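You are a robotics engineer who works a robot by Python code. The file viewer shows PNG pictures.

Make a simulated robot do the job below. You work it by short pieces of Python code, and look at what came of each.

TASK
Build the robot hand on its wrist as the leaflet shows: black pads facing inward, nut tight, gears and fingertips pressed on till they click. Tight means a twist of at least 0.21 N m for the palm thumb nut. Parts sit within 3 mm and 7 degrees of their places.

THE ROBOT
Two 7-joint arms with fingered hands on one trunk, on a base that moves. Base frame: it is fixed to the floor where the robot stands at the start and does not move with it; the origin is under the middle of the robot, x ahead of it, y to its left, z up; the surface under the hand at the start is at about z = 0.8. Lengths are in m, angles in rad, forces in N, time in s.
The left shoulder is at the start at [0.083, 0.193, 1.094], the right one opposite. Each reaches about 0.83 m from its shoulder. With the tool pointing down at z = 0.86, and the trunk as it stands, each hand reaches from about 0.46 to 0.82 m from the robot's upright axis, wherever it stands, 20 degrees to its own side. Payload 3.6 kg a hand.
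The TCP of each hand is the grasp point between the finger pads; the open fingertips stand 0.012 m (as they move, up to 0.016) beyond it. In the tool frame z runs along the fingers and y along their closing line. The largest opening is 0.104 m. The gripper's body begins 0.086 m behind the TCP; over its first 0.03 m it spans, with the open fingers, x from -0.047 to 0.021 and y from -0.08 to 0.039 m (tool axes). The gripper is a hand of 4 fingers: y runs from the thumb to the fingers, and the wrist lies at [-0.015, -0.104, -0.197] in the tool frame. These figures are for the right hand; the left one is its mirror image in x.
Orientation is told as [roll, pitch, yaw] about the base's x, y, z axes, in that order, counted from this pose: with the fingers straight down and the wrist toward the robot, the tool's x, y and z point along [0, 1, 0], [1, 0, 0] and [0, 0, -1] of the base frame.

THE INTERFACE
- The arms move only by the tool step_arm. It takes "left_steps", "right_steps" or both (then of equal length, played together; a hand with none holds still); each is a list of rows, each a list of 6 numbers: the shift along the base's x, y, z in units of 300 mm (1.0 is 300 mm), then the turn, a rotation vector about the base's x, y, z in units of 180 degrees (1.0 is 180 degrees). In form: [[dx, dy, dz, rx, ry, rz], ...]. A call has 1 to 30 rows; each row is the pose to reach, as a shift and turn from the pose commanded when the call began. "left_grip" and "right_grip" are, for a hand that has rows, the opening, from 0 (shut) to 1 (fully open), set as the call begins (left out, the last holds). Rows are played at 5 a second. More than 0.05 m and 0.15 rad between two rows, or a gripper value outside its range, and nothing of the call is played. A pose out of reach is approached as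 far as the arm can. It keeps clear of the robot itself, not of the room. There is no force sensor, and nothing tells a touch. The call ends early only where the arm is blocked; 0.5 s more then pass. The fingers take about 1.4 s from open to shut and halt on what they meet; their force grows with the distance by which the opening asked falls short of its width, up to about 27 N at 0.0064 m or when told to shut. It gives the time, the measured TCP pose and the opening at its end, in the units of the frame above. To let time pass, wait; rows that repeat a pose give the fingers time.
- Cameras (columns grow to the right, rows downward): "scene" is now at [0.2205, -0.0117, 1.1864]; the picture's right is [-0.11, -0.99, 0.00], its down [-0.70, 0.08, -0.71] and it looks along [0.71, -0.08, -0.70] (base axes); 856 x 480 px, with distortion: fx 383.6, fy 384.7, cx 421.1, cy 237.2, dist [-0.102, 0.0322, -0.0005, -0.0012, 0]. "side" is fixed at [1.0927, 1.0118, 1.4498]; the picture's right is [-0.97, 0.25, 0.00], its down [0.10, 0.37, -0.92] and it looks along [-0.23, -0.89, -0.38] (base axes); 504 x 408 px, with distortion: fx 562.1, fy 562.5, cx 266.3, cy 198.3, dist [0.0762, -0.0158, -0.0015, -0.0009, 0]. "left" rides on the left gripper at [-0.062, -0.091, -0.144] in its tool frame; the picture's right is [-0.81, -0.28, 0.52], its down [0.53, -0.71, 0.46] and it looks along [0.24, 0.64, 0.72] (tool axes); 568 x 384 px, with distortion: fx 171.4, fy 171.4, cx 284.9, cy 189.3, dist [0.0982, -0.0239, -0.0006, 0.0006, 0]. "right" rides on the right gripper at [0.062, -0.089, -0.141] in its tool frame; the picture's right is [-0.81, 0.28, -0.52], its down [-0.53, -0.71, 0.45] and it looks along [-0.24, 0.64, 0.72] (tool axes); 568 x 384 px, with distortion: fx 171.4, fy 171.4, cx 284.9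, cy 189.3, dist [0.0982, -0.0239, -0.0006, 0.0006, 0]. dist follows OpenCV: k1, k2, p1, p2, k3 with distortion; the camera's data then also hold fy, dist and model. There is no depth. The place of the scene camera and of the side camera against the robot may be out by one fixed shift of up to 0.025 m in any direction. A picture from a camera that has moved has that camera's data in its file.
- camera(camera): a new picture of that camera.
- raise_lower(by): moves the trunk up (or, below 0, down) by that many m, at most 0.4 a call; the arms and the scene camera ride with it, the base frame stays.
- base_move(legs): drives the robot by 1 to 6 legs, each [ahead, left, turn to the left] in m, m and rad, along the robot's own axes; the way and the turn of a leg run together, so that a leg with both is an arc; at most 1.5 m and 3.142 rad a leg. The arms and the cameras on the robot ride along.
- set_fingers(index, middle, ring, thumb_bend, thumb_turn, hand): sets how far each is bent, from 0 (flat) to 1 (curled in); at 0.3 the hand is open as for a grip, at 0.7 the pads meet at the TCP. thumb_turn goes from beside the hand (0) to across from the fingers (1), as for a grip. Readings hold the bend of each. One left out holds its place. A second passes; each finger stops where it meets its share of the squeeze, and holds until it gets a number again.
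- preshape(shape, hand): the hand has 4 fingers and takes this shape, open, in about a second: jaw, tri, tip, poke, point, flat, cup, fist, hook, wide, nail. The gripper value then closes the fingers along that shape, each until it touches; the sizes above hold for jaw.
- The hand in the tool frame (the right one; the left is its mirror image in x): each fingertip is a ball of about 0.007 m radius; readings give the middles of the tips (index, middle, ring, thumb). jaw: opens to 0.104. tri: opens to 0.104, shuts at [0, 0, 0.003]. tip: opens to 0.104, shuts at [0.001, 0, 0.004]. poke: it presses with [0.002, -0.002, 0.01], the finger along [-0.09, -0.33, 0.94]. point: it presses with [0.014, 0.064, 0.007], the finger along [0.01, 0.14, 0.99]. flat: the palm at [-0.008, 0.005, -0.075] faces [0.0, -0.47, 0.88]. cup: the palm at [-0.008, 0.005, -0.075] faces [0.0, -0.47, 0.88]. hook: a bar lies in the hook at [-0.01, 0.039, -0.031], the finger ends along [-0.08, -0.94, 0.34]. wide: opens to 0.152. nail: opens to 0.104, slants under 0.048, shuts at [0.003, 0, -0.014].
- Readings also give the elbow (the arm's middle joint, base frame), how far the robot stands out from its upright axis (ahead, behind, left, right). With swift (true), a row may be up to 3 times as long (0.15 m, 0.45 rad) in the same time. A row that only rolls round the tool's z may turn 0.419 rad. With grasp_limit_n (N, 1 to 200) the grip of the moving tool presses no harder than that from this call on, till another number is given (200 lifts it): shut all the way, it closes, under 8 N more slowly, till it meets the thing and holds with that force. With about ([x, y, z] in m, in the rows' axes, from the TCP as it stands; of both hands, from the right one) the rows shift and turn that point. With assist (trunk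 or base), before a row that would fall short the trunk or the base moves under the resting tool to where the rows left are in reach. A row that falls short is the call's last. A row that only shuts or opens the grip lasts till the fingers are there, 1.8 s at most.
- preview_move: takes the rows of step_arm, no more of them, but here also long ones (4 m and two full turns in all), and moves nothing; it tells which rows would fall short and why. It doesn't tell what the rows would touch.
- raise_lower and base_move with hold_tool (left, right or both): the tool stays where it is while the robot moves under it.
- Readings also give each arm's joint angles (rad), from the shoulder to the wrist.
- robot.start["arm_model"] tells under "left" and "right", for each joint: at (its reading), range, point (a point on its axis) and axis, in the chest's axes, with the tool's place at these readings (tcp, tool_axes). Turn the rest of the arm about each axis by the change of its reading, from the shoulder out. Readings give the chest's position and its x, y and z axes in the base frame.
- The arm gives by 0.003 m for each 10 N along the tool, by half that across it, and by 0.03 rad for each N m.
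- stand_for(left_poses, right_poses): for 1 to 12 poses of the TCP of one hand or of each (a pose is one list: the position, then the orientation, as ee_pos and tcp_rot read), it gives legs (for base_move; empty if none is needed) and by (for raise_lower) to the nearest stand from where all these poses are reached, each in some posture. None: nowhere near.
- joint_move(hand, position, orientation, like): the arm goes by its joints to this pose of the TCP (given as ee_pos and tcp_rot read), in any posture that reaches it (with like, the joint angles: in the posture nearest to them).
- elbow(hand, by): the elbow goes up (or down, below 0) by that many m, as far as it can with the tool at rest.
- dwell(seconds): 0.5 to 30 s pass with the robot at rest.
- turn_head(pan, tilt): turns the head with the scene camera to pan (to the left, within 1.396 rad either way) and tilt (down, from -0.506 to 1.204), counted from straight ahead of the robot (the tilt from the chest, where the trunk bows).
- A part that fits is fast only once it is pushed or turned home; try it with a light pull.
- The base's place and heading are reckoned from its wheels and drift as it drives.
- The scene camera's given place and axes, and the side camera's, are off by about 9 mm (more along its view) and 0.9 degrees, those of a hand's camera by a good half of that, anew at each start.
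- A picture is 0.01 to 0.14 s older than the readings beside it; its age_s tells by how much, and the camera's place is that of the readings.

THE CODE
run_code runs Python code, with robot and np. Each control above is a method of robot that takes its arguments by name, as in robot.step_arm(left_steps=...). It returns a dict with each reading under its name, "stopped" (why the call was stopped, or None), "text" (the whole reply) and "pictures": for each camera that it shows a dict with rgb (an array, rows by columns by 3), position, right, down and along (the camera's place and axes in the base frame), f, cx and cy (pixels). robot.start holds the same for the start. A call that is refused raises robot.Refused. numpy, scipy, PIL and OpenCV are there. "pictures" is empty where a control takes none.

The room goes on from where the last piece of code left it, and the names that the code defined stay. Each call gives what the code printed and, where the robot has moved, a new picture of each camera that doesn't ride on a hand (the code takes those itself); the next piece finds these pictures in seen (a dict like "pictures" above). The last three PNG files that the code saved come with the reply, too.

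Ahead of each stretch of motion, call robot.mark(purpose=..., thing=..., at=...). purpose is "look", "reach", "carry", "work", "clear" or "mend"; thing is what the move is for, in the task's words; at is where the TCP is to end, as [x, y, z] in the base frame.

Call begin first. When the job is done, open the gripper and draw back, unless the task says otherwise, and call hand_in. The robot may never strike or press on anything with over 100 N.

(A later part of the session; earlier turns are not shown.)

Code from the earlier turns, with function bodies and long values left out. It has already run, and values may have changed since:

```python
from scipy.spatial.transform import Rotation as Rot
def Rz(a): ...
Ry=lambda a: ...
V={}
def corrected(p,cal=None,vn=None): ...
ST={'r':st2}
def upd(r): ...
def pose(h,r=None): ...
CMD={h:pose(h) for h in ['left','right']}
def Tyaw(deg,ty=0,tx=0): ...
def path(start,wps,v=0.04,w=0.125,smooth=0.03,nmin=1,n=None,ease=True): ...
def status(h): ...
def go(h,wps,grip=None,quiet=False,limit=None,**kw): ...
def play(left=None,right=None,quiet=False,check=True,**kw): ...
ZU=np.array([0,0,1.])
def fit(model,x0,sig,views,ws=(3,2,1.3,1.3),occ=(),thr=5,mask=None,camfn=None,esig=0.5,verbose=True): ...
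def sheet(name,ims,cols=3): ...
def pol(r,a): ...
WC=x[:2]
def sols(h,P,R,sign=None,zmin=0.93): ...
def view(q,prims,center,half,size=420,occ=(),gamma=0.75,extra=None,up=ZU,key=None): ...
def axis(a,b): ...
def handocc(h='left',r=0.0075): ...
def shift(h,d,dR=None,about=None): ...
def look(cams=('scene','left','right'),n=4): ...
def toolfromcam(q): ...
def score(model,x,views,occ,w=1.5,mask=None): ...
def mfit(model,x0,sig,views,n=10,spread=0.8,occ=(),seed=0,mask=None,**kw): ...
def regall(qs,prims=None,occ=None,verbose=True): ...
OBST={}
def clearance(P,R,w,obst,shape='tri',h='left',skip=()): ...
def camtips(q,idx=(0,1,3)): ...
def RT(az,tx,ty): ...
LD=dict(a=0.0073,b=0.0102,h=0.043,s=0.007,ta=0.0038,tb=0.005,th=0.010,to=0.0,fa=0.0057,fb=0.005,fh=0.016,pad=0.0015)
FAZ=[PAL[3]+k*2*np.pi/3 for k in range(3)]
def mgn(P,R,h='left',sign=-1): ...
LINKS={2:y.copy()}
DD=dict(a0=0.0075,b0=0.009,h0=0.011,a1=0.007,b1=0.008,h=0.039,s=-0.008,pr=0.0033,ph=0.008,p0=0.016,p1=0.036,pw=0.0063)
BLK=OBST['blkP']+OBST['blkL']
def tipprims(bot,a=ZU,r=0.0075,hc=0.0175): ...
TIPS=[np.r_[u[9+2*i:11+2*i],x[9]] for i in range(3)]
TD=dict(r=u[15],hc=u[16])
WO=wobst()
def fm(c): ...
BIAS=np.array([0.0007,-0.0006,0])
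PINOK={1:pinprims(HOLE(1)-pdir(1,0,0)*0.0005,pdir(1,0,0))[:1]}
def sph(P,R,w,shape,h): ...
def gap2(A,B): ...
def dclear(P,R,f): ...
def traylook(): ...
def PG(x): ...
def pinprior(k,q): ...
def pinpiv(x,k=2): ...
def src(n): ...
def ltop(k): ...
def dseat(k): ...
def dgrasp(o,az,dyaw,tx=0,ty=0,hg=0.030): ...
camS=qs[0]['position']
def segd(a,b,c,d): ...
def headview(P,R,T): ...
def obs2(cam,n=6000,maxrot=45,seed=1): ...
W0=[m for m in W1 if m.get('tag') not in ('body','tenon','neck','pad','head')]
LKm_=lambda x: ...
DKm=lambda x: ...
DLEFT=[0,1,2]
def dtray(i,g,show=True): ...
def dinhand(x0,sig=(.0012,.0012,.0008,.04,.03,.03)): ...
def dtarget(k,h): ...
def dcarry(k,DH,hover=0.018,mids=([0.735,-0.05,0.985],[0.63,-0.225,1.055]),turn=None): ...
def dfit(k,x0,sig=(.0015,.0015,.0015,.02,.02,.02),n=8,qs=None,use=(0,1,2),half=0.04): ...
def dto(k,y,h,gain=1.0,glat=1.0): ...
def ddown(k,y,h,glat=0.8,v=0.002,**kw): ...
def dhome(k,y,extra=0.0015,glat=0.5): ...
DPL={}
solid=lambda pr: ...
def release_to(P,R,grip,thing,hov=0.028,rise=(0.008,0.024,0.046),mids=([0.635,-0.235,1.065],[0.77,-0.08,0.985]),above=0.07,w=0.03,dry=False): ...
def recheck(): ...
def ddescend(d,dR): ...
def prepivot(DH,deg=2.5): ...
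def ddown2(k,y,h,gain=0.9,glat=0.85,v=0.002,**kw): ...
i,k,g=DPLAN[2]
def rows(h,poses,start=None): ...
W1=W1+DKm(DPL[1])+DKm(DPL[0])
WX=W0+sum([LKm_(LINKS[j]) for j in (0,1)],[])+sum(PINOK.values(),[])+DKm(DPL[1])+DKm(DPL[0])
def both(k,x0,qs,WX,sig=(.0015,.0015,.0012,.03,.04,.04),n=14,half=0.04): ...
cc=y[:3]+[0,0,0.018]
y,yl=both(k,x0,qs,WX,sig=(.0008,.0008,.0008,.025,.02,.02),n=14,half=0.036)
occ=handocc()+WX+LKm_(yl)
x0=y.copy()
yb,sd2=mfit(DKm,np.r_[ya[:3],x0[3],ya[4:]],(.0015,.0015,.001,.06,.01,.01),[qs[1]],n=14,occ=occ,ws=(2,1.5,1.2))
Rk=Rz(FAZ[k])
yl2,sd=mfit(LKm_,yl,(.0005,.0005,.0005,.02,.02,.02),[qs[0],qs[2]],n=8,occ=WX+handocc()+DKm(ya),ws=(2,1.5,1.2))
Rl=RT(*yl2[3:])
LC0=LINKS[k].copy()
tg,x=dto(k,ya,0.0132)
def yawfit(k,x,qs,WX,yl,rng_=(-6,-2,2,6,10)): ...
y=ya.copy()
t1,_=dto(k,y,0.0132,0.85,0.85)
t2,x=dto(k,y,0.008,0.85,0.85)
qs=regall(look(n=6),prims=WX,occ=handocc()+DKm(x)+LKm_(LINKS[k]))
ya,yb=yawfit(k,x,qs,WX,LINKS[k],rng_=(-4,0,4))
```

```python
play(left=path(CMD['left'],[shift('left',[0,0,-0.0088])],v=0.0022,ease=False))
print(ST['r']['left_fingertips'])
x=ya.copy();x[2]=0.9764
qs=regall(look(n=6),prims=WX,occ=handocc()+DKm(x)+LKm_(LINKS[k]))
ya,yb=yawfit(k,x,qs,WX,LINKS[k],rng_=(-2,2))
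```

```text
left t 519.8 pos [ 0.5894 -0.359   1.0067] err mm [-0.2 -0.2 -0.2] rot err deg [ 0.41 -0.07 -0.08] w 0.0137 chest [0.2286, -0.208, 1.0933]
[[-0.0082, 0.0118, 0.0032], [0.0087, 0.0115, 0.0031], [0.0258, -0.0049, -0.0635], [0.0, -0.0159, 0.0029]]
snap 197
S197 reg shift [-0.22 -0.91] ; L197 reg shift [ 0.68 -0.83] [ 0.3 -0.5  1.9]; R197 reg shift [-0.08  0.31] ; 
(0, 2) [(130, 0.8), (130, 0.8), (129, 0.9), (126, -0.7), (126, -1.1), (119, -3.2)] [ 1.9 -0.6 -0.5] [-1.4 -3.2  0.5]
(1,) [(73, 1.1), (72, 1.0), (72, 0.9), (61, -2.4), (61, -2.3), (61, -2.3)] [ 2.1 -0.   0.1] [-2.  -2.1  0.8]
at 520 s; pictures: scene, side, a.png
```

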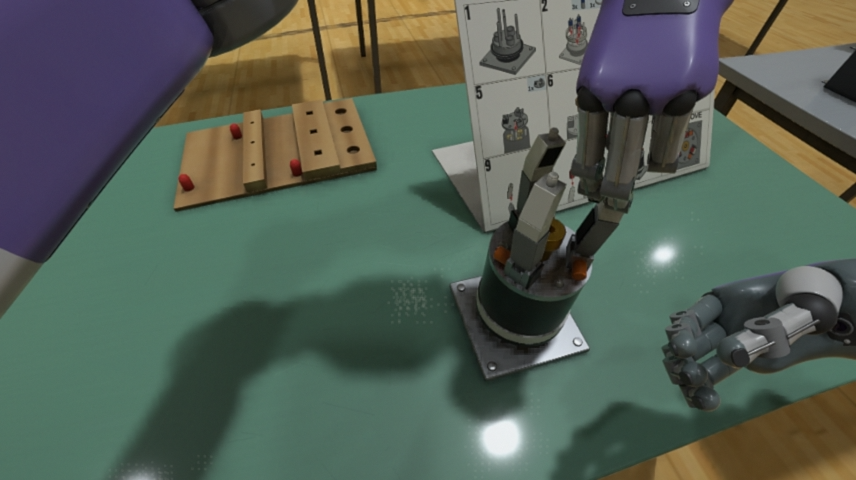

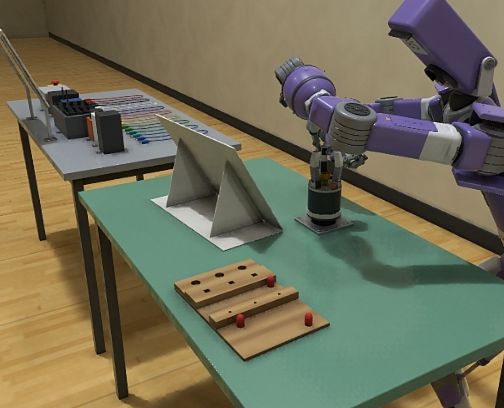

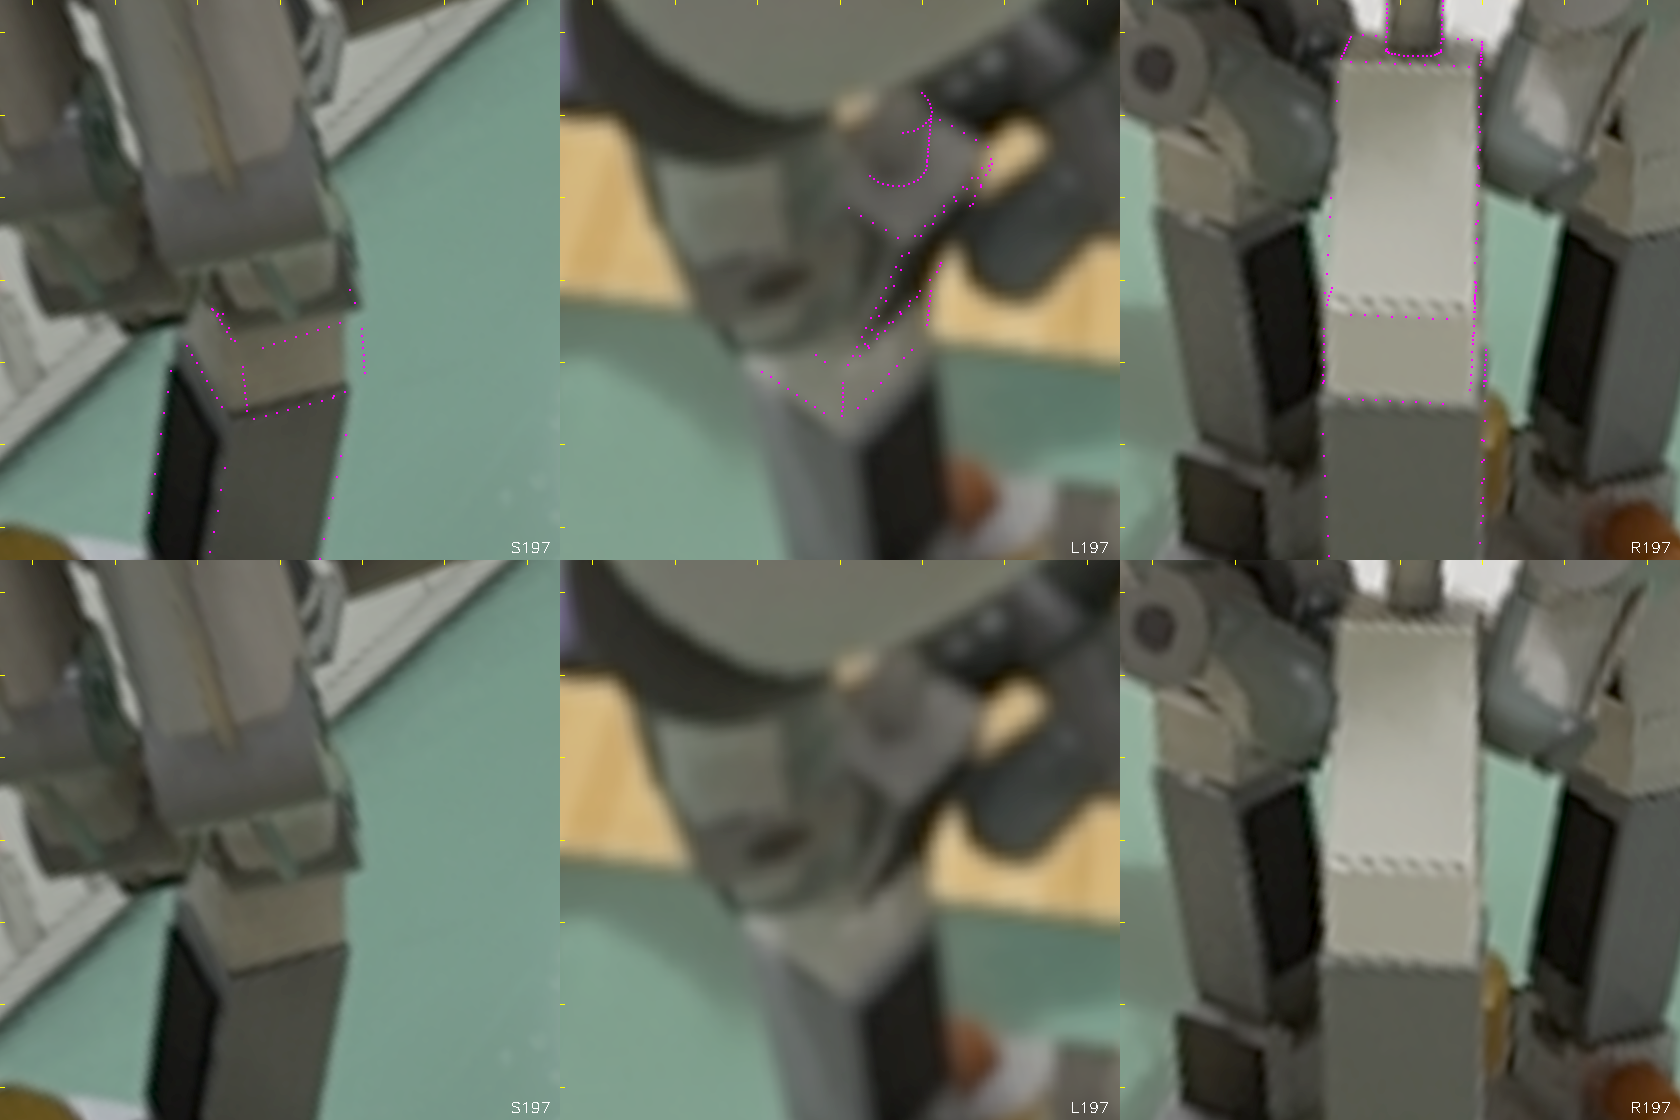

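```python
ya[:2]=ltop(k)[:2];DPL[k]=ya.copy();DLEFT.remove(i);OBST.pop('d2');WO['dC']=solid(DKm(ya))
def pegbase(k):
    x=DPL[k];R=RT(*x[3:]);return x[:3]+R@[DD['s'],0,DD['h']]
def tgrasp(bot,yaw,hg=0.0125):
    R=Tyaw(yaw);return bot+[0,0,hg+0.0035]-R[:,1]*0.0012,R
for j in range(3):
    ob={kk:v for kk,v in OBST.items() if kk!='tip%d'%(j+1)}
    print('tip',j,TIPS[j])
    print('   ',[(yw,mgn(*tgrasp(TIPS[j],yw)),fm(clearance(*tgrasp(TIPS[j],yw),0.027,ob,skip=('table',)))) for yw in (-100,-85,-70,-55,-40,-20,0,15,30)])
for kk in range(3):
    print('ABC'[kk],pegbase(kk),[(yw,mgn(*tgrasp(pegbase(kk),yw)),headview(*tgrasp(pegbase(kk),yw),pegbase(kk)+[0,0,0.004])) for yw in (-170,-135,-120,-107,-90,-70,-30,15)])
print(OBST.keys(),OBST['table'],BLK)
```

```text
tip 0 [ 0.8251 -0.0288  0.8074]
    [(-100, 0.63, '-12.6blL1'), (-85, 0.78, '-12.6blL0'), (-70, 0.93, '-12.6blL0'), (-55, 0.97, '-12.6blL0'), (-40, 0.84, '-12.6blL0'), (-20, 0.71, '-12.6blL0'), (0, 0.65, '-11.8blL0'), (15, 0.64, '-8.0blL0'), (30, 0.58, '-2.2blL0')]
tip 1 [0.92   0.1006 0.8074]
    [(-100, -1, '-12.6blP1'), (-85, -1, '-12.6blP1'), (-70, -1, '-11.6blP0'), (-55, 0.28, '-12.6blP0'), (-40, 0.77, '-12.6blP0'), (-20, 1.06, '-11.5blP0'), (0, 1.09, '-8.3blP0'), (15, 0.97, '-3.5blP0'), (30, 0.89, ' 2.4blP0')]
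tip 2 [0.7884 0.1293 0.8074]
    [(-100, 0.43, '50.9blP1'), (-85, 0.59, '50.3blP1'), (-70, 0.73, '51.4blP0'), (-55, 0.79, '50.0blP0'), (-40, 0.86, '50.5blP0'), (-20, 0.8, '54.2blP0'), (0, 0.67, '60.7blP0'), (15, 0.62, '67.0blP0'), (30, 0.6, '73.2blP3')]
A [ 0.6239 -0.3196  1.0159] [(-170, 0.27, -0.006), (-135, 0.53, 0.002), (-120, 0.59, 0.005), (-107, 0.67, 0.008), (-90, 0.59, 0.009), (-70, 0.47, 0.005), (-30, 0.38, -0.004), (15, 0.15, 0.003)]
B [ 0.572  -0.3082  1.0162] [(-170, 0.33, -0.005), (-135, 0.56, 0.003), (-120, 0.61, 0.006), (-107, 0.51, 0.008), (-90, 0.4, 0.008), (-70, 0.29, 0.005), (-30, 0.23, -0.005), (15, 0.14, 0.003)]
C [ 0.5886 -0.3564  1.0154] [(-170, 0.31, -0.003), (-135, 0.55, 0.005), (-120, 0.66, 0.007), (-107, 0.65, 0.009), (-90, 0.55, 0.007), (-70, 0.44, 0.003), (-30, 0.35, -0.006), (15, 0.14, 0.005)]
dict_keys(['blkP', 'blkL', 'tip1', 'tip2', 'tip3', 'table', 'leaf']) [{'k': 'box', 'c': array([0.85 , 0.   , 0.708]), 'R': array([[1., 0., 0.],
       [0., 1., 0.],
       [0., 0., 1.]]), 'hs': array([0.5, 0.5, 0.1]), 'e': 'all', 'solid': True, 'tag': ''}] [{'k': 'box', 'c': array([0.8788, 0.055 , 0.8165]), 'R': array([[ 0.9427, -0.3336,  0.    ],
       [ 0.3336,  0.9427,  0.    ],
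       [ 0.    ,  0.    ,  1.    ]]), 'hs': array([0.1   , 0.0145, 0.0085]), 'e': 'all', 'solid': True, 'tag': ''}, {'k': 'box', 'c': array([ 0.9097, -0.0308,  0.8165]), 'R': array([[ 0.9427, -0.3336,  0.    ],
       [ 0.3336,  0.9427,  0.    ],
       [ 0.    ,  0.    ,  1.    ]]), 'hs': array([0.1   , 0.02  , 0.0085]), 'e': 'all', 'solid': True, 'tag': ''}]
at 520 s; pictures: none, as the robot has not moved
```

```python
def finest(T,n=4):
    out=[]
    for nm,p in V.items():
        if not isinstance(p,dict) or p.get('typ')!='left': continue
        try: q=corrected(p) if 'R' not in p else p
        except Exception: continue
        v=q['R']@(T-q['position']);dist=np.linalg.norm(v)
        if v[2]>0 and abs(v[0]/v[2])<1.3 and abs(v[1]/v[2])<0.9: out.append((dist,nm,q))
    out.sort(key=lambda o:o[0]);return out
for j in (0,1): print([(round(d_,2),nm) for d_,nm,q in finest(TIPS[j])][:40])
for j in (0,1):
    ob={kk:v for kk,v in OBST.items() if kk!='tip%d'%(j+1)}
    for sh,w in (('tri',0.022),('tip',0.024)):
        print(j,sh,[(yw,fm(clearance(*tgrasp(TIPS[j],yw,0.0135),w,ob,sh,skip=('table',)))) for yw in (10,20,25,30,35,40,45,50,60,70)])
```

```text
[(0.17, 'L33'), (0.17, 'L189'), (0.17, 'L190'), (0.19, 'L112'), (0.19, 'L32'), (0.2, 'L187'), (0.2, 'L102'), (0.2, 'L103'), (0.21, 'L5'), (0.21, 'L111'), (0.21, 'L128'), (0.21, 'L129'), (0.22, 'L101'), (0.23, 'L73'), (0.23, 'L72'), (0.23, 'L127'), (0.24, 'L4'), (0.24, 'L130'), (0.24, 'L42'), (0.24, 'L49'), (0.24, 'L153'), (0.25, 'L152'), (0.25, 'L71'), (0.26, 'L48'), (0.26, 'L41'), (0.26, 'L151'), (0.27, 'L174'), (0.27, 'L173'), (0.27, 'L154'), (0.3, 'L171'), (0.3, 'L172'), (0.36, 'L3'), (0.41, 'L24'), (0.44, 'L27'), (0.46, 'L85'), (0.46, 'L87'), (0.46, 'L89'), (0.47, 'L84'), (0.47, 'L82'), (0.5, 'L39')]
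[(0.19, 'L142'), (0.19, 'L141'), (0.2, 'L140'), (0.21, 'L49'), (0.21, 'L153'), (0.22, 'L143'), (0.22, 'L152'), (0.22, 'L128'), (0.22, 'L129'), (0.23, 'L48'), (0.23, 'L181'), (0.23, 'L182'), (0.23, 'L42'), (0.23, 'L127'), (0.24, 'L151'), (0.24, 'L154'), (0.25, 'L41'), (0.25, 'L130'), (0.25, 'L179'), (0.25, 'L189'), (0.25, 'L190'), (0.27, 'L33'), (0.27, 'L187'), (0.28, 'L120'), (0.29, 'L32'), (0.3, 'L173'), (0.3, 'L174'), (0.3, 'L119'), (0.32, 'L5'), (0.33, 'L171'), (0.33, 'L172'), (0.34, 'L73'), (0.34, 'L72'), (0.35, 'L4'), (0.36, 'L71'), (0.45, 'L3'), (0.64, 'L39'), (0.64, 'L38'), (0.64, 'L37'), (0.64, 'L40')]
0 tri [(10, '-9.0blL0'), (20, '-6.1blL0'), (25, '-4.3blL0'), (30, '-2.7blL0'), (35, '-2.8blL3'), (40, '-4.6blL3'), (45, '-6.3blL3'), (50, '-7.1blL3'), (60, '-9.4blL3'), (70, '-10.9blL3')]
0 tip [(10, '-2.4blL0'), (20, ' 1.2blL0'), (25, ' 0.9blL3'), (30, '-1.1blL3'), (35, '-3.0blL3'), (40, '-4.9blL3'), (45, '-6.7blL3'), (50, '-7.1blL3'), (60, '-10.0blL3'), (70, '-10.9blL3')]
1 tri [(10, '-4.7blP0'), (20, '-1.5blP0'), (25, ' 0.3blP0'), (30, ' 2.0blP0'), (35, ' 1.8blP3'), (40, ' 0.1blP3'), (45, '-1.6blP3'), (50, '-3.3blP3'), (60, '-6.3blP3'), (70, '-7.1blP3')]
1 tip [(10, ' 2.1blP0'), (20, ' 5.8blP0'), (25, ' 5.4blP3'), (30, ' 3.5blP3'), (35, ' 1.6blP3'), (40, '-0.3blP3'), (45, '-2.0blP3'), (50, '-3.8blP3'), (60, '-6.9blP3'), (70, '-7.8blP3')]
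at 520 s; pictures: none, as the robot has not moved
```

```python
F0={nm:q for d_,nm,q in finest(TIPS[0])};F1={nm:q for d_,nm,q in finest(TIPS[1])}
tp=lambda j:tipprims(TIPS[j],ZU,TD['r'],TD['hc'])
sheet('a.png',[view(F0[n],tp(0)+BLK,TIPS[0]+[0,0,0.012],0.045,size=480,gamma=0.8) for n in ('L189','L187','L172')]+[view(F1[n],tp(1)+BLK,TIPS[1]+[0,0,0.012],0.045,size=480,gamma=0.8) for n in ('L181','L179','L152')])
sheet('b.png',[view(F0[n],tp(0)+BLK,TIPS[0]+[0,0,0.012],0.045,size=480,gamma=0.8) for n in ('L112','L111','L128','L127','L153','L152')])
```

```text
at 520 s; pictures: a.png, b.png
```

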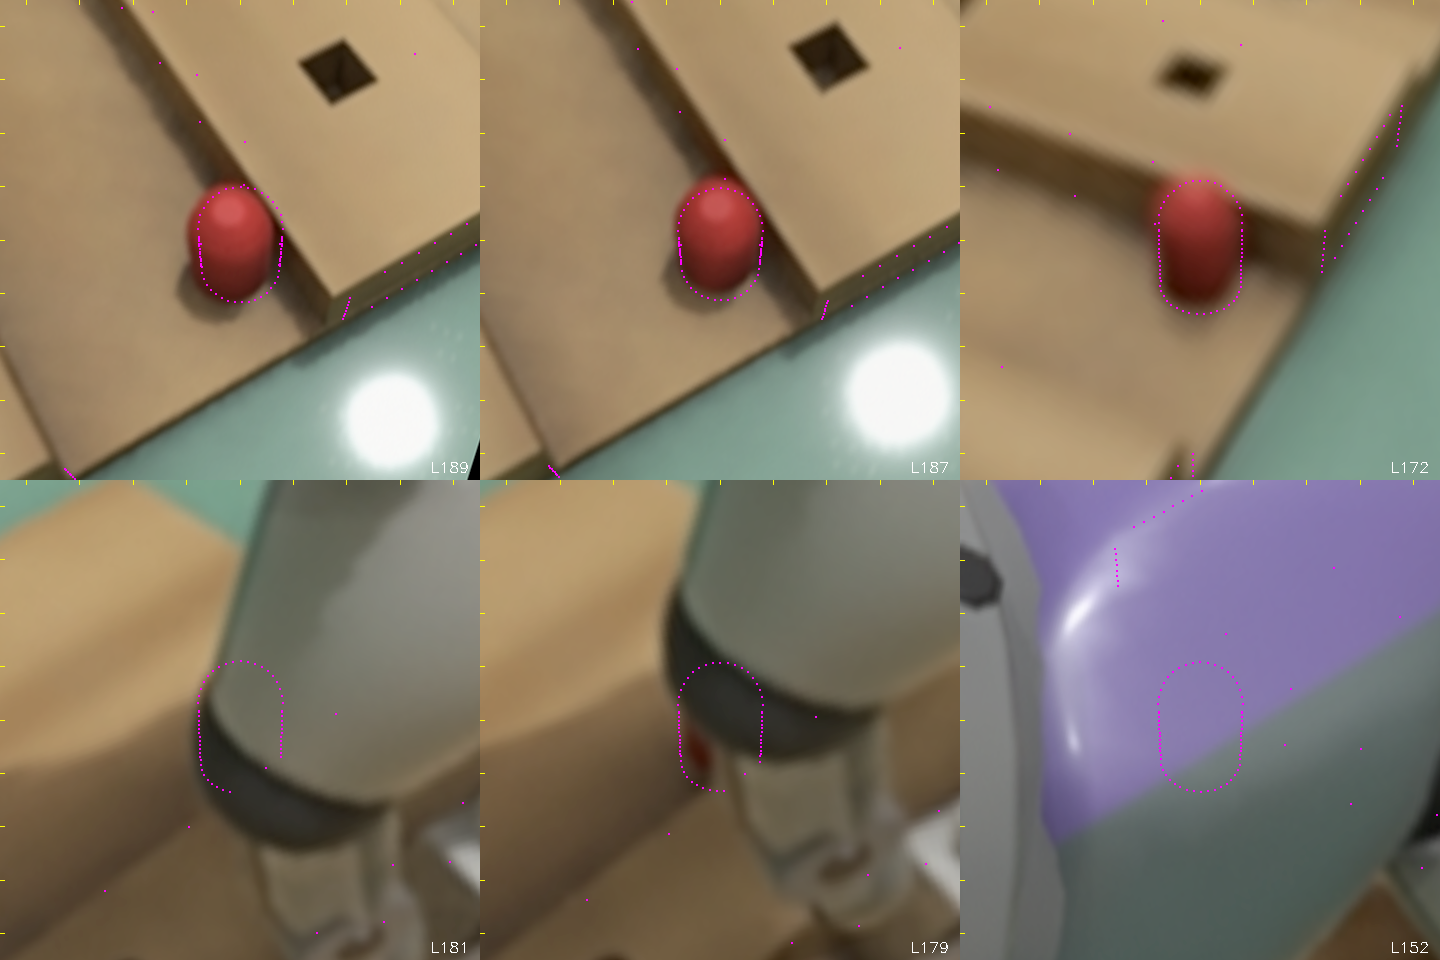

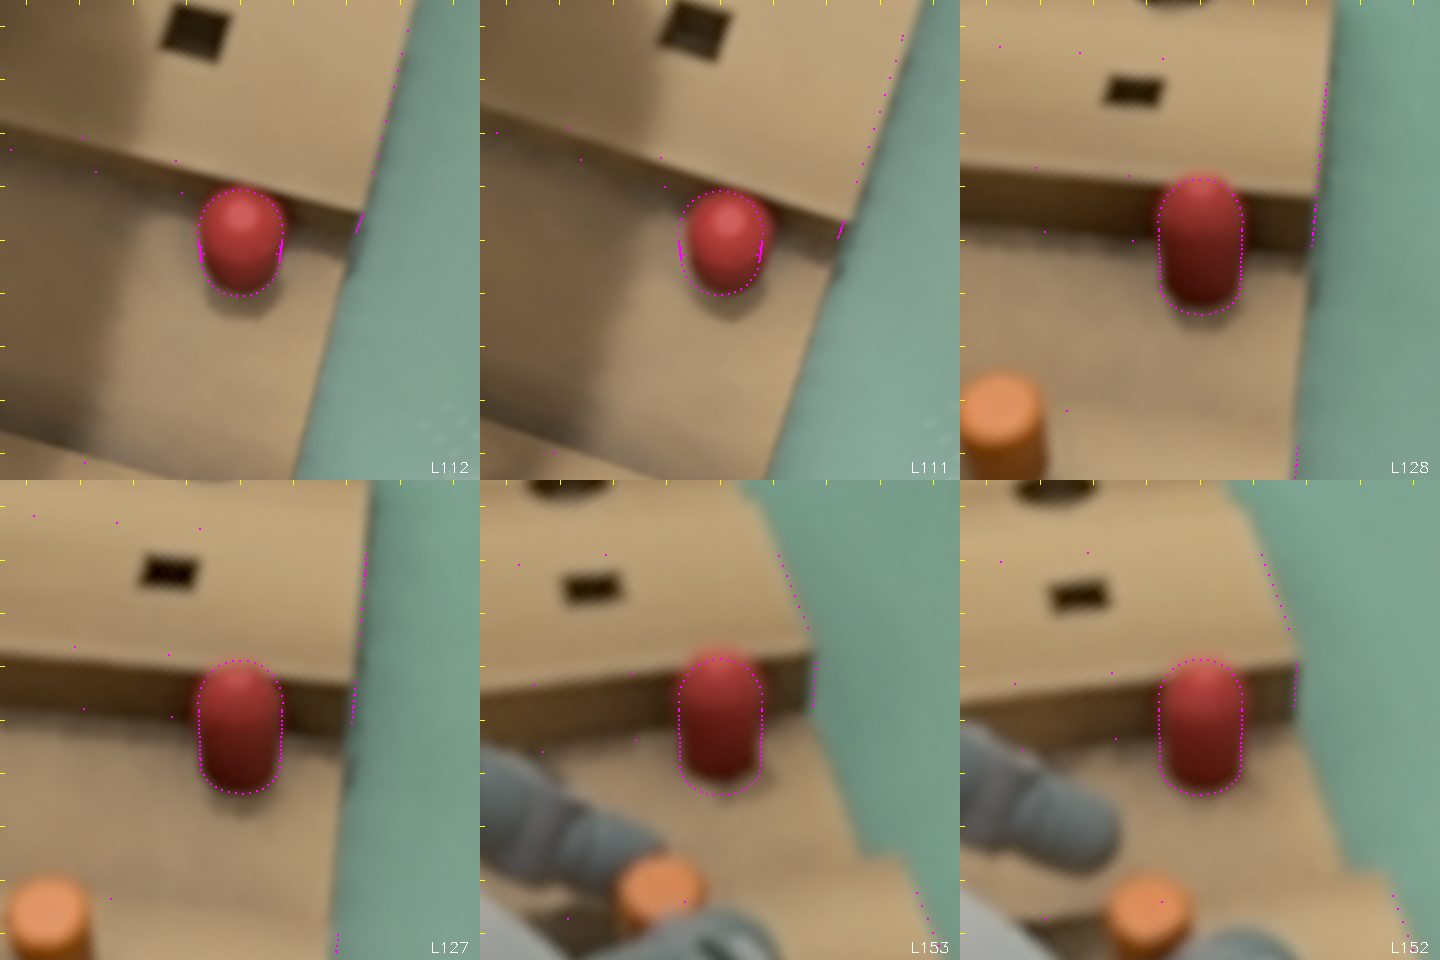

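```python
def tgrasp(bot,yaw,hg=0.0125,ty=0):
    R=Tyaw(yaw)@Ry(np.radians(ty));return bot+[0,0,hg]-R@[-0.0005,-0.0007,0.0035],R
camR=qs[2]['position'];print(camS,camR)
def seefrac(P,R,cam,bot):
    Q,mg,E=sols('left',P,R,-1)
    if not len(Q): return None
    E=E[mg.argmax()];W=P+R@[0.015,-0.104,-0.197];X,r=sph(P,R,0.0115,'tip','left');r=r-0.001
    X=np.vstack([X,E+(W-E)*np.linspace(0,1,8)[:,None]]);r=np.r_[r,[0.058]*8]
    v=cam-bot;s=np.cross(ZU,v);s/=np.linalg.norm(s);out=[]
    for sg in (-1,1):
        n=0
        for h in (0,0.004,0.008,0.012,0.016):
            T=bot+s*sg*0.0078+[0,0,h];u=(cam-T)/np.linalg.norm(cam-T);t=np.clip((X-T)@u,0.002,1);n+=(np.linalg.norm(T+t[:,None]*u-X,axis=1)>r).all()
        out.append(int(n))
    return out
for kk in (0,2,1):
    print('ABC'[kk])
    for yw in (20,0,-20,-45,-70,-107,-125,-140,-160):
        b=pegbase(kk)+[0,0,0.01];P,R=tgrasp(b,yw);Q,mg,E=sols('left',P,R,-1)
        print('  ',yw,mgn(P,R),mgn(P+[0,0,.035],R),'head',seefrac(P,R,camS,b),'right',seefrac(P,R,camR,b),round(gap2(sph(P,R,0.02,'tip','left'),sph(*CMD['right'],0.01,'jaw','right')),3),Q[mg.argmax()].round(2) if len(Q) else '')
```

```text
[ 0.3845 -0.2274  1.1804] [ 0.5585 -0.5379  1.0683]
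A
   20 0.14 0.09 head [5, 0] right [2, 5] 0.134 [ 2.82  0.36 -1.78  1.91  1.65 -1.8   2.17]
   0 0.23 0.17 head [5, 0] right [3, 5] 0.141 [ 2.74  0.49 -1.66  2.03  1.5  -1.73  1.87]
   -20 0.36 0.3 head [5, 5] right [4, 4] 0.144 [ 2.6   0.61 -1.5   2.1   1.4  -1.65  1.52]
   -45 0.41 0.46 head [0, 5] right [5, 2] 0.15 [ 2.41  0.72 -1.3   2.1   1.4  -1.51  1.03]
   -70 0.49 0.54 head [0, 5] right [5, 1] 0.149 [ 2.2   0.74 -1.08  2.02  1.53 -1.45  0.48]
   -107 0.66 0.59 head [4, 5] right [4, 5] 0.14 [ 2.3   0.74 -1.24  1.77  1.99 -1.35 -0.35]
   -125 0.55 0.49 head [5, 3] right [1, 5] 0.138 [ 2.41  0.68 -1.43  1.62  2.24 -1.39 -0.76]
   -140 0.47 0.42 head [5, 2] right [1, 5] 0.137 [ 2.4   0.6  -1.43  1.5   2.32 -1.54 -1.02]
   -160 0.31 0.25 head [5, 0] right [2, 5] 0.137 [ 2.49  0.49 -1.59  1.34  2.47 -1.69 -1.4 ]
C
   20 0.13 0.08 head [5, 0] right [2, 5] 0.099 [ 2.84  0.22 -1.76  1.85  1.71 -1.81  2.25]
   0 0.21 0.15 head [5, 0] right [3, 5] 0.1 [ 2.76  0.34 -1.65  1.98  1.55 -1.74  1.98]
   -20 0.33 0.27 head [5, 1] right [5, 4] 0.102 [ 2.64  0.46 -1.52  2.07  1.43 -1.66  1.65]
   -45 0.41 0.43 head [0, 5] right [5, 2] 0.107 [ 2.47  0.58 -1.35  2.1   1.4  -1.52  1.17]
   -70 0.47 0.54 head [0, 5] right [5, 1] 0.109 [ 2.27  0.63 -1.16  2.04  1.5  -1.43  0.63]
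   -107 0.63 0.59 head [2, 5] right [1, 5] 0.101 [ 2.22  0.61 -1.13  1.82  1.87 -1.38 -0.18]
   -125 0.63 0.57 head [4, 4] right [1, 5] 0.098 [ 2.33  0.58 -1.3   1.67  2.13 -1.38 -0.6 ]
   -140 0.53 0.47 head [5, 3] right [1, 5] 0.097 [ 2.43  0.52 -1.46  1.54  2.33 -1.44 -0.94]
   -160 0.36 0.31 head [5, 2] right [3, 5] 0.097 [ 2.51  0.41 -1.6   1.38  2.5  -1.6  -1.33]
B
   20 0.09 0.06 head [5, 0] right [2, 5] 0.106 [ 2.79  0.35 -1.64  2.05  1.72 -1.92  2.34]
   0 0.15 0.11 head [5, 0] right [3, 5] 0.108 [ 2.82  0.47 -1.64  2.16  1.62 -1.74  2.03]
   -20 0.27 0.22 head [5, 2] right [5, 4] 0.112 [ 2.68  0.59 -1.5   2.24  1.5  -1.67  1.69]
   -45 0.25 0.32 head [0, 5] right [5, 2] 0.119 [ 2.33  0.68 -1.14  2.27  1.41 -1.67  1.18]
   -70 0.32 0.39 head [0, 5] right [5, 1] 0.115 [ 2.11  0.7  -0.91  2.2   1.51 -1.59  0.65]
   -107 0.53 0.56 head [3, 5] right [1, 5] 0.106 [ 2.19  0.75 -1.06  1.98  1.92 -1.4  -0.15]
   -125 0.62 0.57 head [5, 3] right [1, 5] 0.104 [ 2.32  0.73 -1.26  1.85  2.16 -1.38 -0.56]
   -140 0.51 0.46 head [5, 2] right [2, 5] 0.104 [ 2.44  0.68 -1.45  1.74  2.36 -1.42 -0.9 ]
   -160 0.39 0.33 head [5, 1] right [3, 5] 0.104 [ 2.43  0.57 -1.46  1.6   2.44 -1.62 -1.21]
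at 520 s; pictures: none, as the robot has not moved
```

```python
j=2;Pg,Rg=tgrasp(TIPS[j],-50)
kw=dict(mids=([0.615,-0.27,1.075],[0.735,-0.06,0.985]),hov=0.04,above=0.08,rise=(0.008,0.026,0.05),w=0.031)
release_to(Pg,Rg,0.30,('white upper link','red fingertip'),dry=True,**kw)
print(fm(clearance(Pg+[0,0,0.04],Rg,0.104,OBST,'tip')))
```

```text
23 [' 4.0dCC0', ' 6.5dCC0', '23.4dCC0'] 21.7dBB0 [0.18, 0.27, 0.36, 0.42, 0.46, 0.52, 0.77, 0.76]
36.1blP0
at 520 s; pictures: none, as the robot has not moved
```

```python
release_to(Pg,Rg,0.30,('white upper link','red fingertip'),**kw)
upd(robot.preshape(shape='tip',hand='left'));status('left')
def refit_fingers():
    global W1
    W1=W0+sum([LKm_(LINKS[j]) for j in range(3)],[])+sum(PINOK.values(),[])
    qS,qR=recheck()
    for k_ in range(3):
        oc=W0+sum([LKm_(LINKS[j]) for j in range(3) if j!=k_],[])+sum(PINOK.values(),[])+sum([DKm(v) for v in DPL.values()],[])
        y_,sd=mfit(LKm_,LINKS[k_],(.0004,.0004,.0004,.015,.012,.012),[qS,qR],n=4,occ=oc,ws=(2,1.5,1.0));LINKS[k_]=y_
        print('ABC'[k_],'white bottom - lower top',(Rz(FAZ[k_]).T@(DPL[k_][:3]-ltop(k_))*1000).round(1),'peg',pegbase(k_))
    W1=W0+sum([LKm_(LINKS[j])+DKm(DPL[j]) for j in range(3)],[])+sum(PINOK.values(),[])
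    for kk in DPL: WO['d'+'ABC'[kk]]=solid(DKm(DPL[kk]))
    return qS,qR
qS,qR=refit_fingers()
sheet('a.png',[view(qR,W1,np.r_[WC,0.985],0.07,size=720,gamma=0.8),view(qS,W1,np.r_[WC,0.98],0.07,size=720,gamma=0.8)],2)
```

```text
23 [' 4.0dCC0', ' 6.5dCC0', '23.4dCC0'] 21.7dBB0 [0.18, 0.27, 0.36, 0.42, 0.46, 0.52, 0.77, 0.76]
left t 527.4 pos [0.7887 0.1281 0.8617] err mm [-0.5 -1.  -1.7] rot err deg [-0.17 -0.07 -0.25] w 0.032 chest [0.2311, -0.2089, 1.0914]
left t 528.3 pos [0.7888 0.1278 0.8622] err mm [-0.4 -1.3 -1.2] rot err deg [-0.17 -0.07 -0.25] w 0.0922 chest [0.2311, -0.2089, 1.0914]
snap 198
S198 reg shift [ 0.13 -1.81] ; R198 reg shift [-0.12  0.06] ; 
scores [284, 284, 284, 283, 282]
B bottom from nominal [-0.7  0.   0.3] rot [0.6 0.5 0.2]
scores [272, 270, 270, 270, 269]
A bottom from nominal [-0.1  1.  -0.1] rot [-0.5  0.4  1.4]
scores [168, 165, 154, 153, 149]
C bottom from nominal [ 0.4 -0.4  0.1] rot [-0.3 -3.5 -2.1]
scores [45, 44, 44, 37]
A white bottom - lower top [0.3 0.9 0.7] peg [ 0.6241 -0.3195  1.0157]
scores [44, 43, 43, 41]
B white bottom - lower top [ 0.1 -0.1 -0.1] peg [ 0.5723 -0.3081  1.0161]
scores [52, 49, 49, 49]
C white bottom - lower top [ 1.6  0.3 -0.6] peg [ 0.5877 -0.358   1.0153]
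at 539 s; pictures: scene, side, a.png
```

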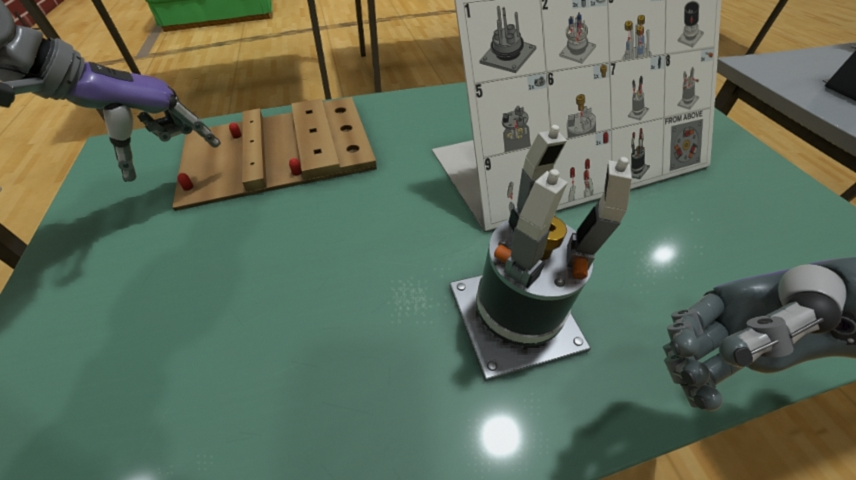

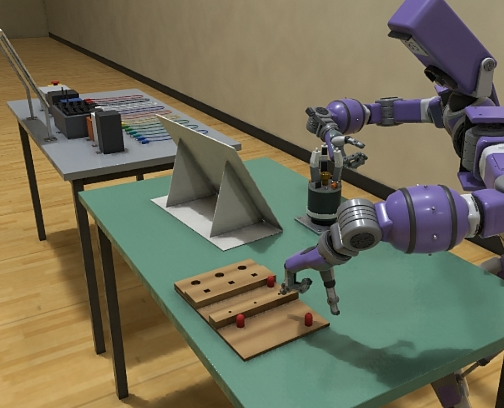

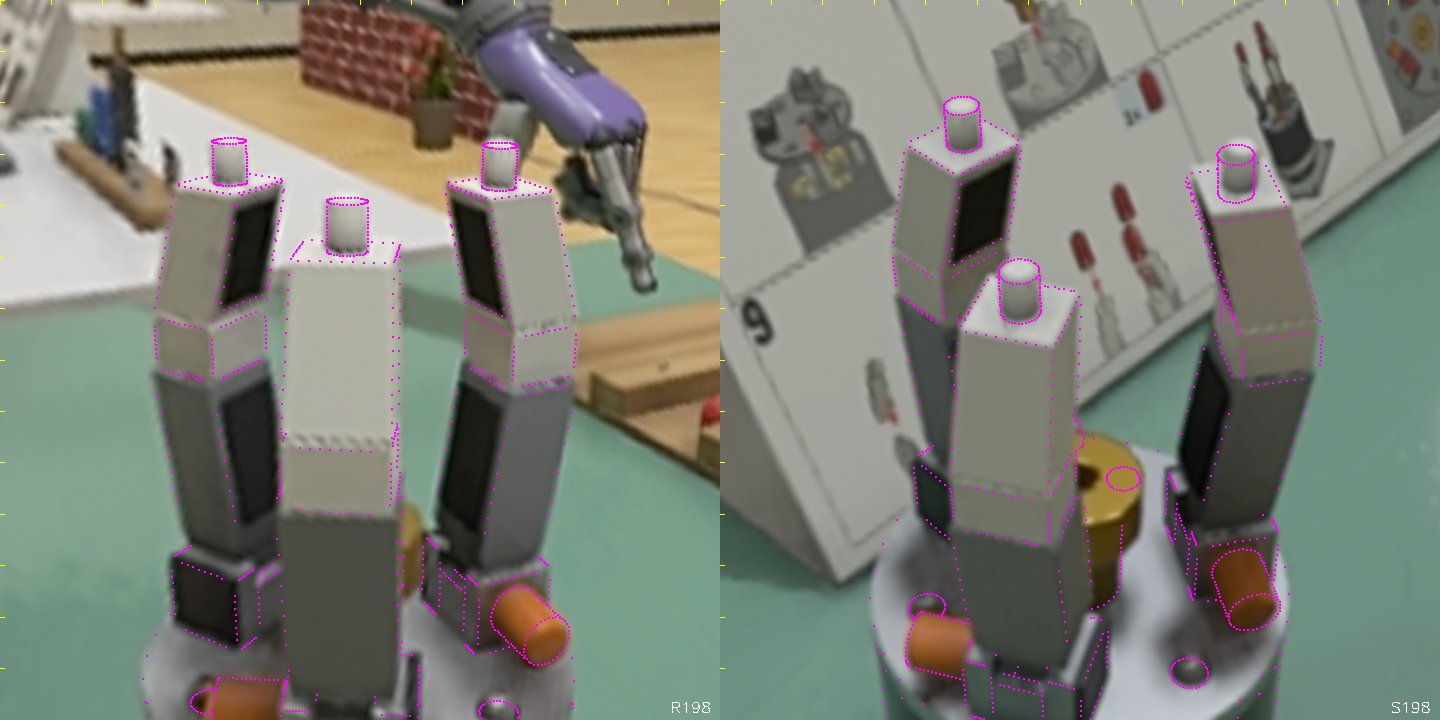

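```python
a1=robot.camera(camera='right');a2=robot.camera(camera='right');print(a1.keys(),a1.get('t'),a2.get('t'))
qS,qR=regall(look(('scene','right'),n=4),prims=W0+sum(PINOK.values(),[])+sum([LKm_(LINKS[j])+DKm(DPL[j]) for j in (0,1)],[]),occ=DKm(DPL[2])+LKm_(LINKS[2]))
oc=W0+sum([LKm_(LINKS[j])+DKm(DPL[j]) for j in (0,1)],[])+sum(PINOK.values(),[])
x0=np.r_[dseat(2)-pol(0.0008,FAZ[2]),FAZ[2],-0.005,0.03]
y_,sd=mfit(DKm,x0,(.001,.001,.0008,.03,.025,.025),[qS,qR],n=16,occ=oc+LKm_(LINKS[2]),ws=(2.2,1.5,1.0));DPL[2]=y_
Rk=Rz(FAZ[2]);print((Rk.T@(y_[:3]-dseat(2))*1000).round(1),np.degrees(Rk.T@Rot.from_matrix(RT(*y_[3:])@Rk.T).as_rotvec()).round(1),pegbase(2))
sheet('a.png',[view(q,DKm(y_)+LKm_(LINKS[2]),dseat(2)+[0,0,0.005],0.055,size=720,gamma=0.8) for q in (qS,qR)],2)
```

```text
dict_keys(['stopped', 'text', 'taken', 'pictures']) None None
snap 199
S199 reg shift [ 0.1 -1.7] ; R199 reg shift [-0.12  0.02] ; 
scores [252, 251, 250, 250, 236, 235, 230, 171, 165, 164, 164, 162, 159, 157, 156, 156]
[-0.8  0.3  0.7] [ 0.3 -0.3 -1.1] [ 0.5877 -0.3591  1.0164]
at 548 s; pictures: a.png
```

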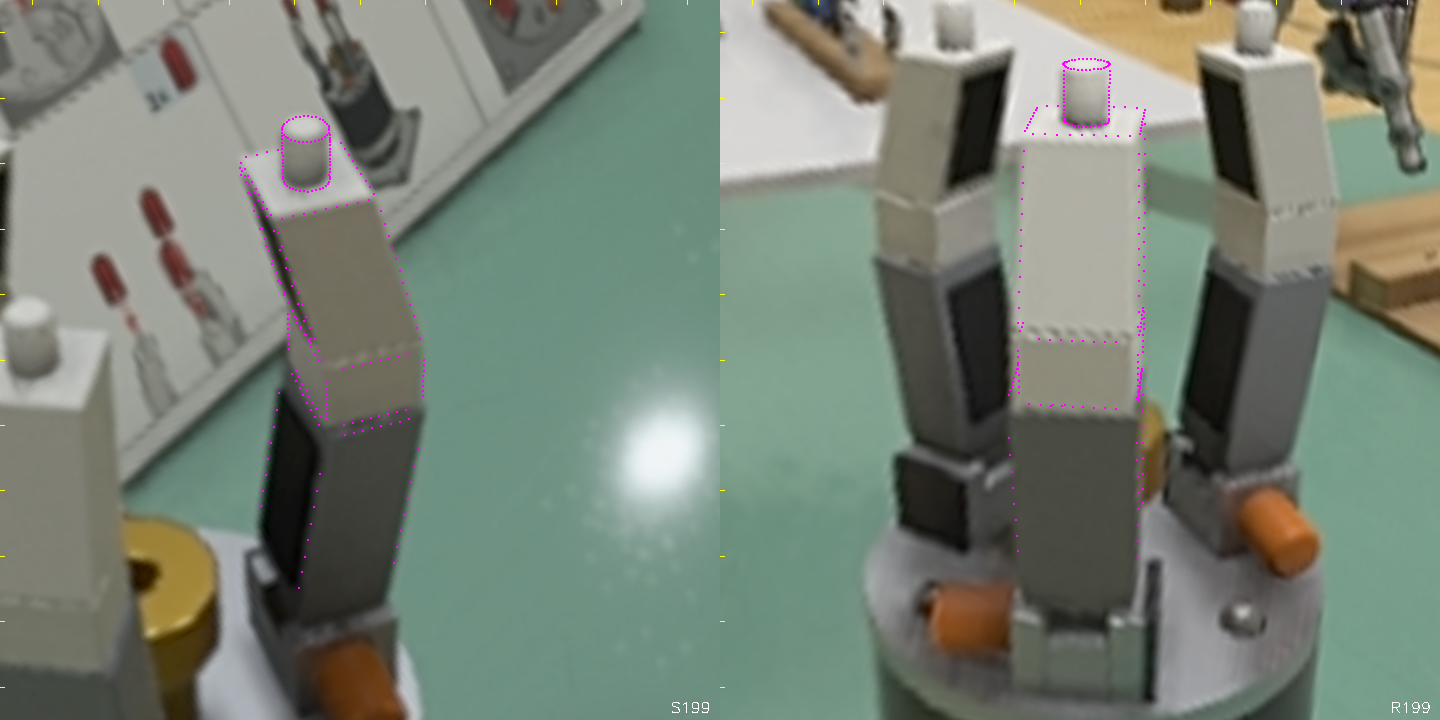

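```python
import cv2
ims={c:[robot.camera(camera=c)['pictures'][c]['rgb'].astype(float) for _ in range(3)] for c in ('scene','right')}
out=[]
for c in ims:
    a=np.array([cv2.GaussianBlur(i.mean(2),(0,0),1.2) for i in ims[c]]);a/=a.mean((1,2),keepdims=True)/100
    dmax=a.max(0)-a.min(0);print(c,dmax.max(),np.unravel_index(dmax.argmax(),dmax.shape))
    im=np.clip(ims[c][0]*0.4+np.clip(dmax-2,0,10)[...,None]*[25,0,25],0,255).astype(np.uint8);out.append(cv2.resize(im,(856,int(im.shape[0]*856/im.shape[1]))))
from PIL import Image
Image.fromarray(np.vstack(out)).save('a.png')
```

```text
scene 5.675543444830311 (329, 666)
right 13.998089097978806 (83, 131)
at 554 s; pictures: a.png
```

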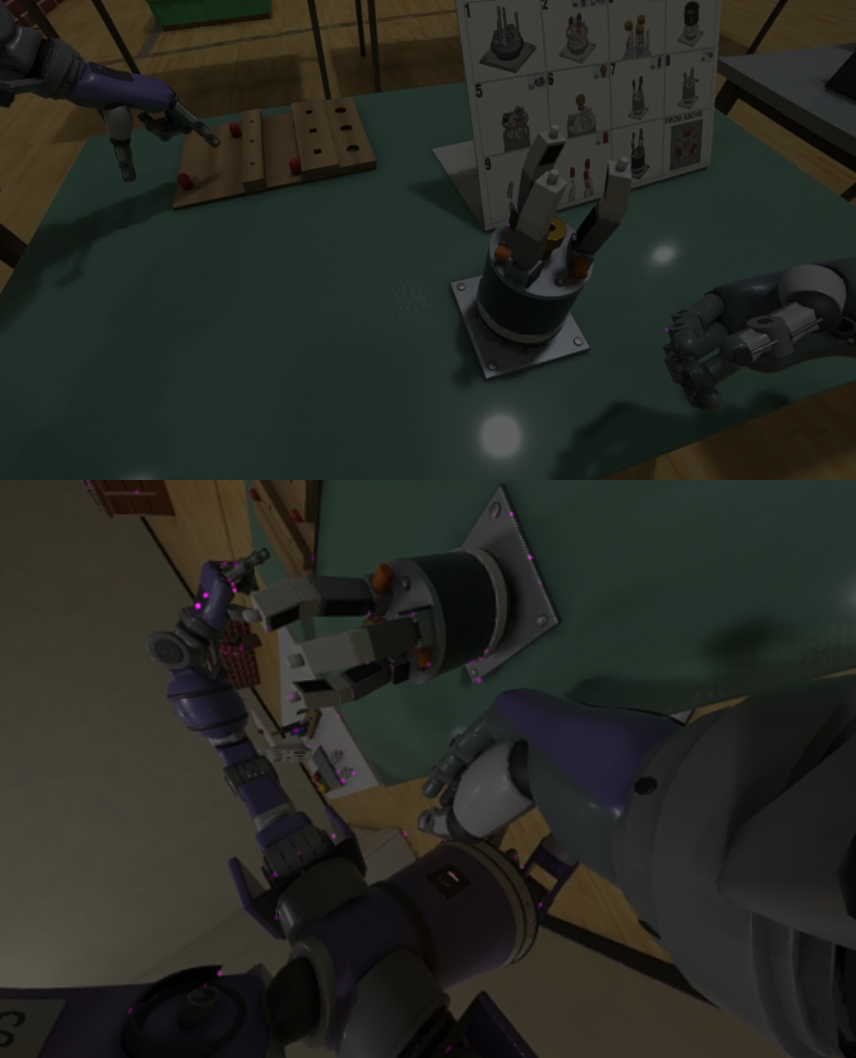

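```python
W1=W0+sum([LKm_(LINKS[j_])+DKm(DPL[j_]) for j_ in range(3)],[])+sum(PINOK.values(),[]);WO['dC']=solid(DKm(DPL[2]))
TPm=lambda x:tipprims(x[:3],axis(*x[3:5]),TD['r'],TD['hc'])
def ttray(j,yaw,hg=0.0125,n=3,extra=()):
    q0=look(('left',),n=n)[0]
    y,sd=mfit(TPm,np.r_[TIPS[j],0,0],(.002,.002,.0003,.003,.003),[q0],n=6,occ=handocc()+BLK,ws=(2.5,1.8,1.2))
    Pc,Rc=toolfromcam(q0);Pg,Rg=tgrasp(y[:3],yaw,hg);p,R=CMD['left']
    t=Rc.T@(Pg-Pc)+BIAS
    print('tip',y[:3],((y[:3]-TIPS[j])*1000).round(1),'goal in tool mm',(t*1000).round(1),'by map+readings',(R.T@(tgrasp(TIPS[j],yaw,hg)[0]-pose('left')[0])*1000).round(1),ST['r']['left_fingertips'][0],ST['r']['left_fingertips'][3])
    sheet('a.png',[view(q0,TPm(y)+camtips(q0,(0,3))+list(extra),y[:3]+[0,0,0.015],0.04,size=600,gamma=0.8),view(q0,None,y[:3]+[0,0,0.015],0.04,size=600,gamma=0.8)],2)
    return R@t,y,q0
d,y,q0=ttray(2,-50)
```

```text
snap 200
scores [61, 61, 61, 61, 61, 60]
tip [0.789  0.1294 0.8069] [ 0.6  0.  -0.6] goal in tool mm [ 1.4 -1.2 39.2] by map+readings [ 1.2 -0.7 38.8] [-0.0013, 0.0577, 0.0019] [-0.0006, -0.059, 0.0028]
at 558 s; pictures: a.png
```

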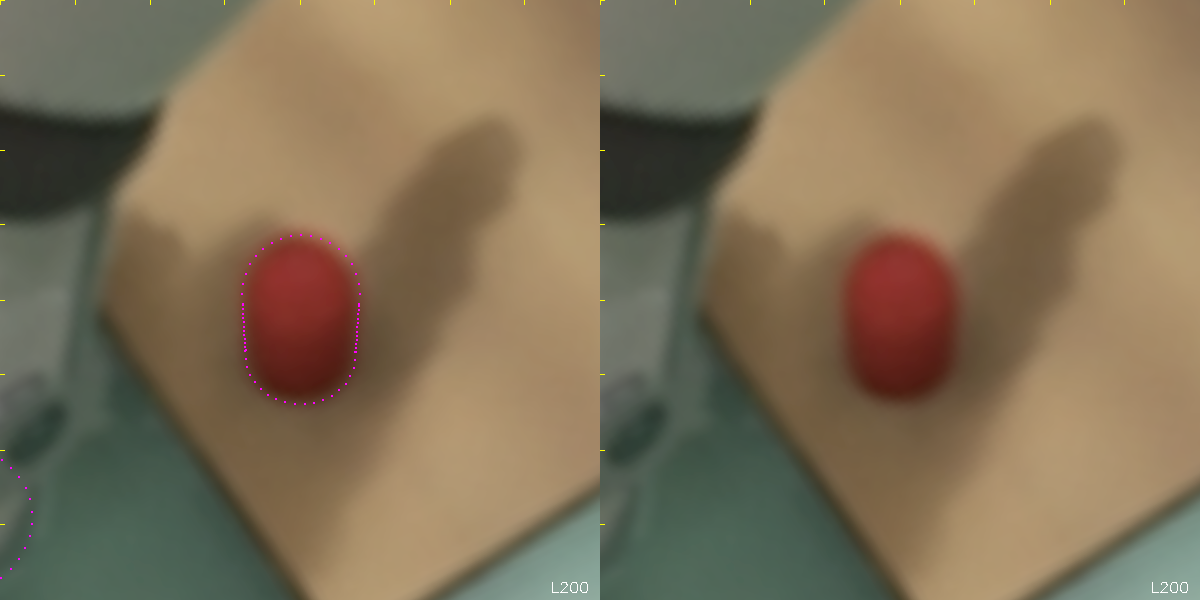

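```python
ps=[shift('left',[d[0]*a,d[1]*a,d[2]*b]) for a,b in ((0.5,0.12),(1,0.35),(1,0.6),(1,0.85),(1,1))]
play(left=ps,left_grip=0.25)
d,y,q0=ttray(2,-50)
```

```text
left t 561.5 pos [0.7893 0.1288 0.8236] err mm [-0.2 -2.1 -0.7] rot err deg [-0.17 -0.07 -0.25] w 0.0313 chest [0.2311, -0.2089, 1.0914]
snap 201
scores [51, 50, 49, 49, 49, 49]
tip [0.79   0.1293 0.8069] [ 1.6 -0.  -0.5] goal in tool mm [ 0.7 -0.   0.3] by map+readings [ 0.1 -0.3  0.2] [-0.001, 0.019, 0.0048] [-0.0005, -0.0249, 0.0024]
at 561 s; pictures: scene, side, a.png
```

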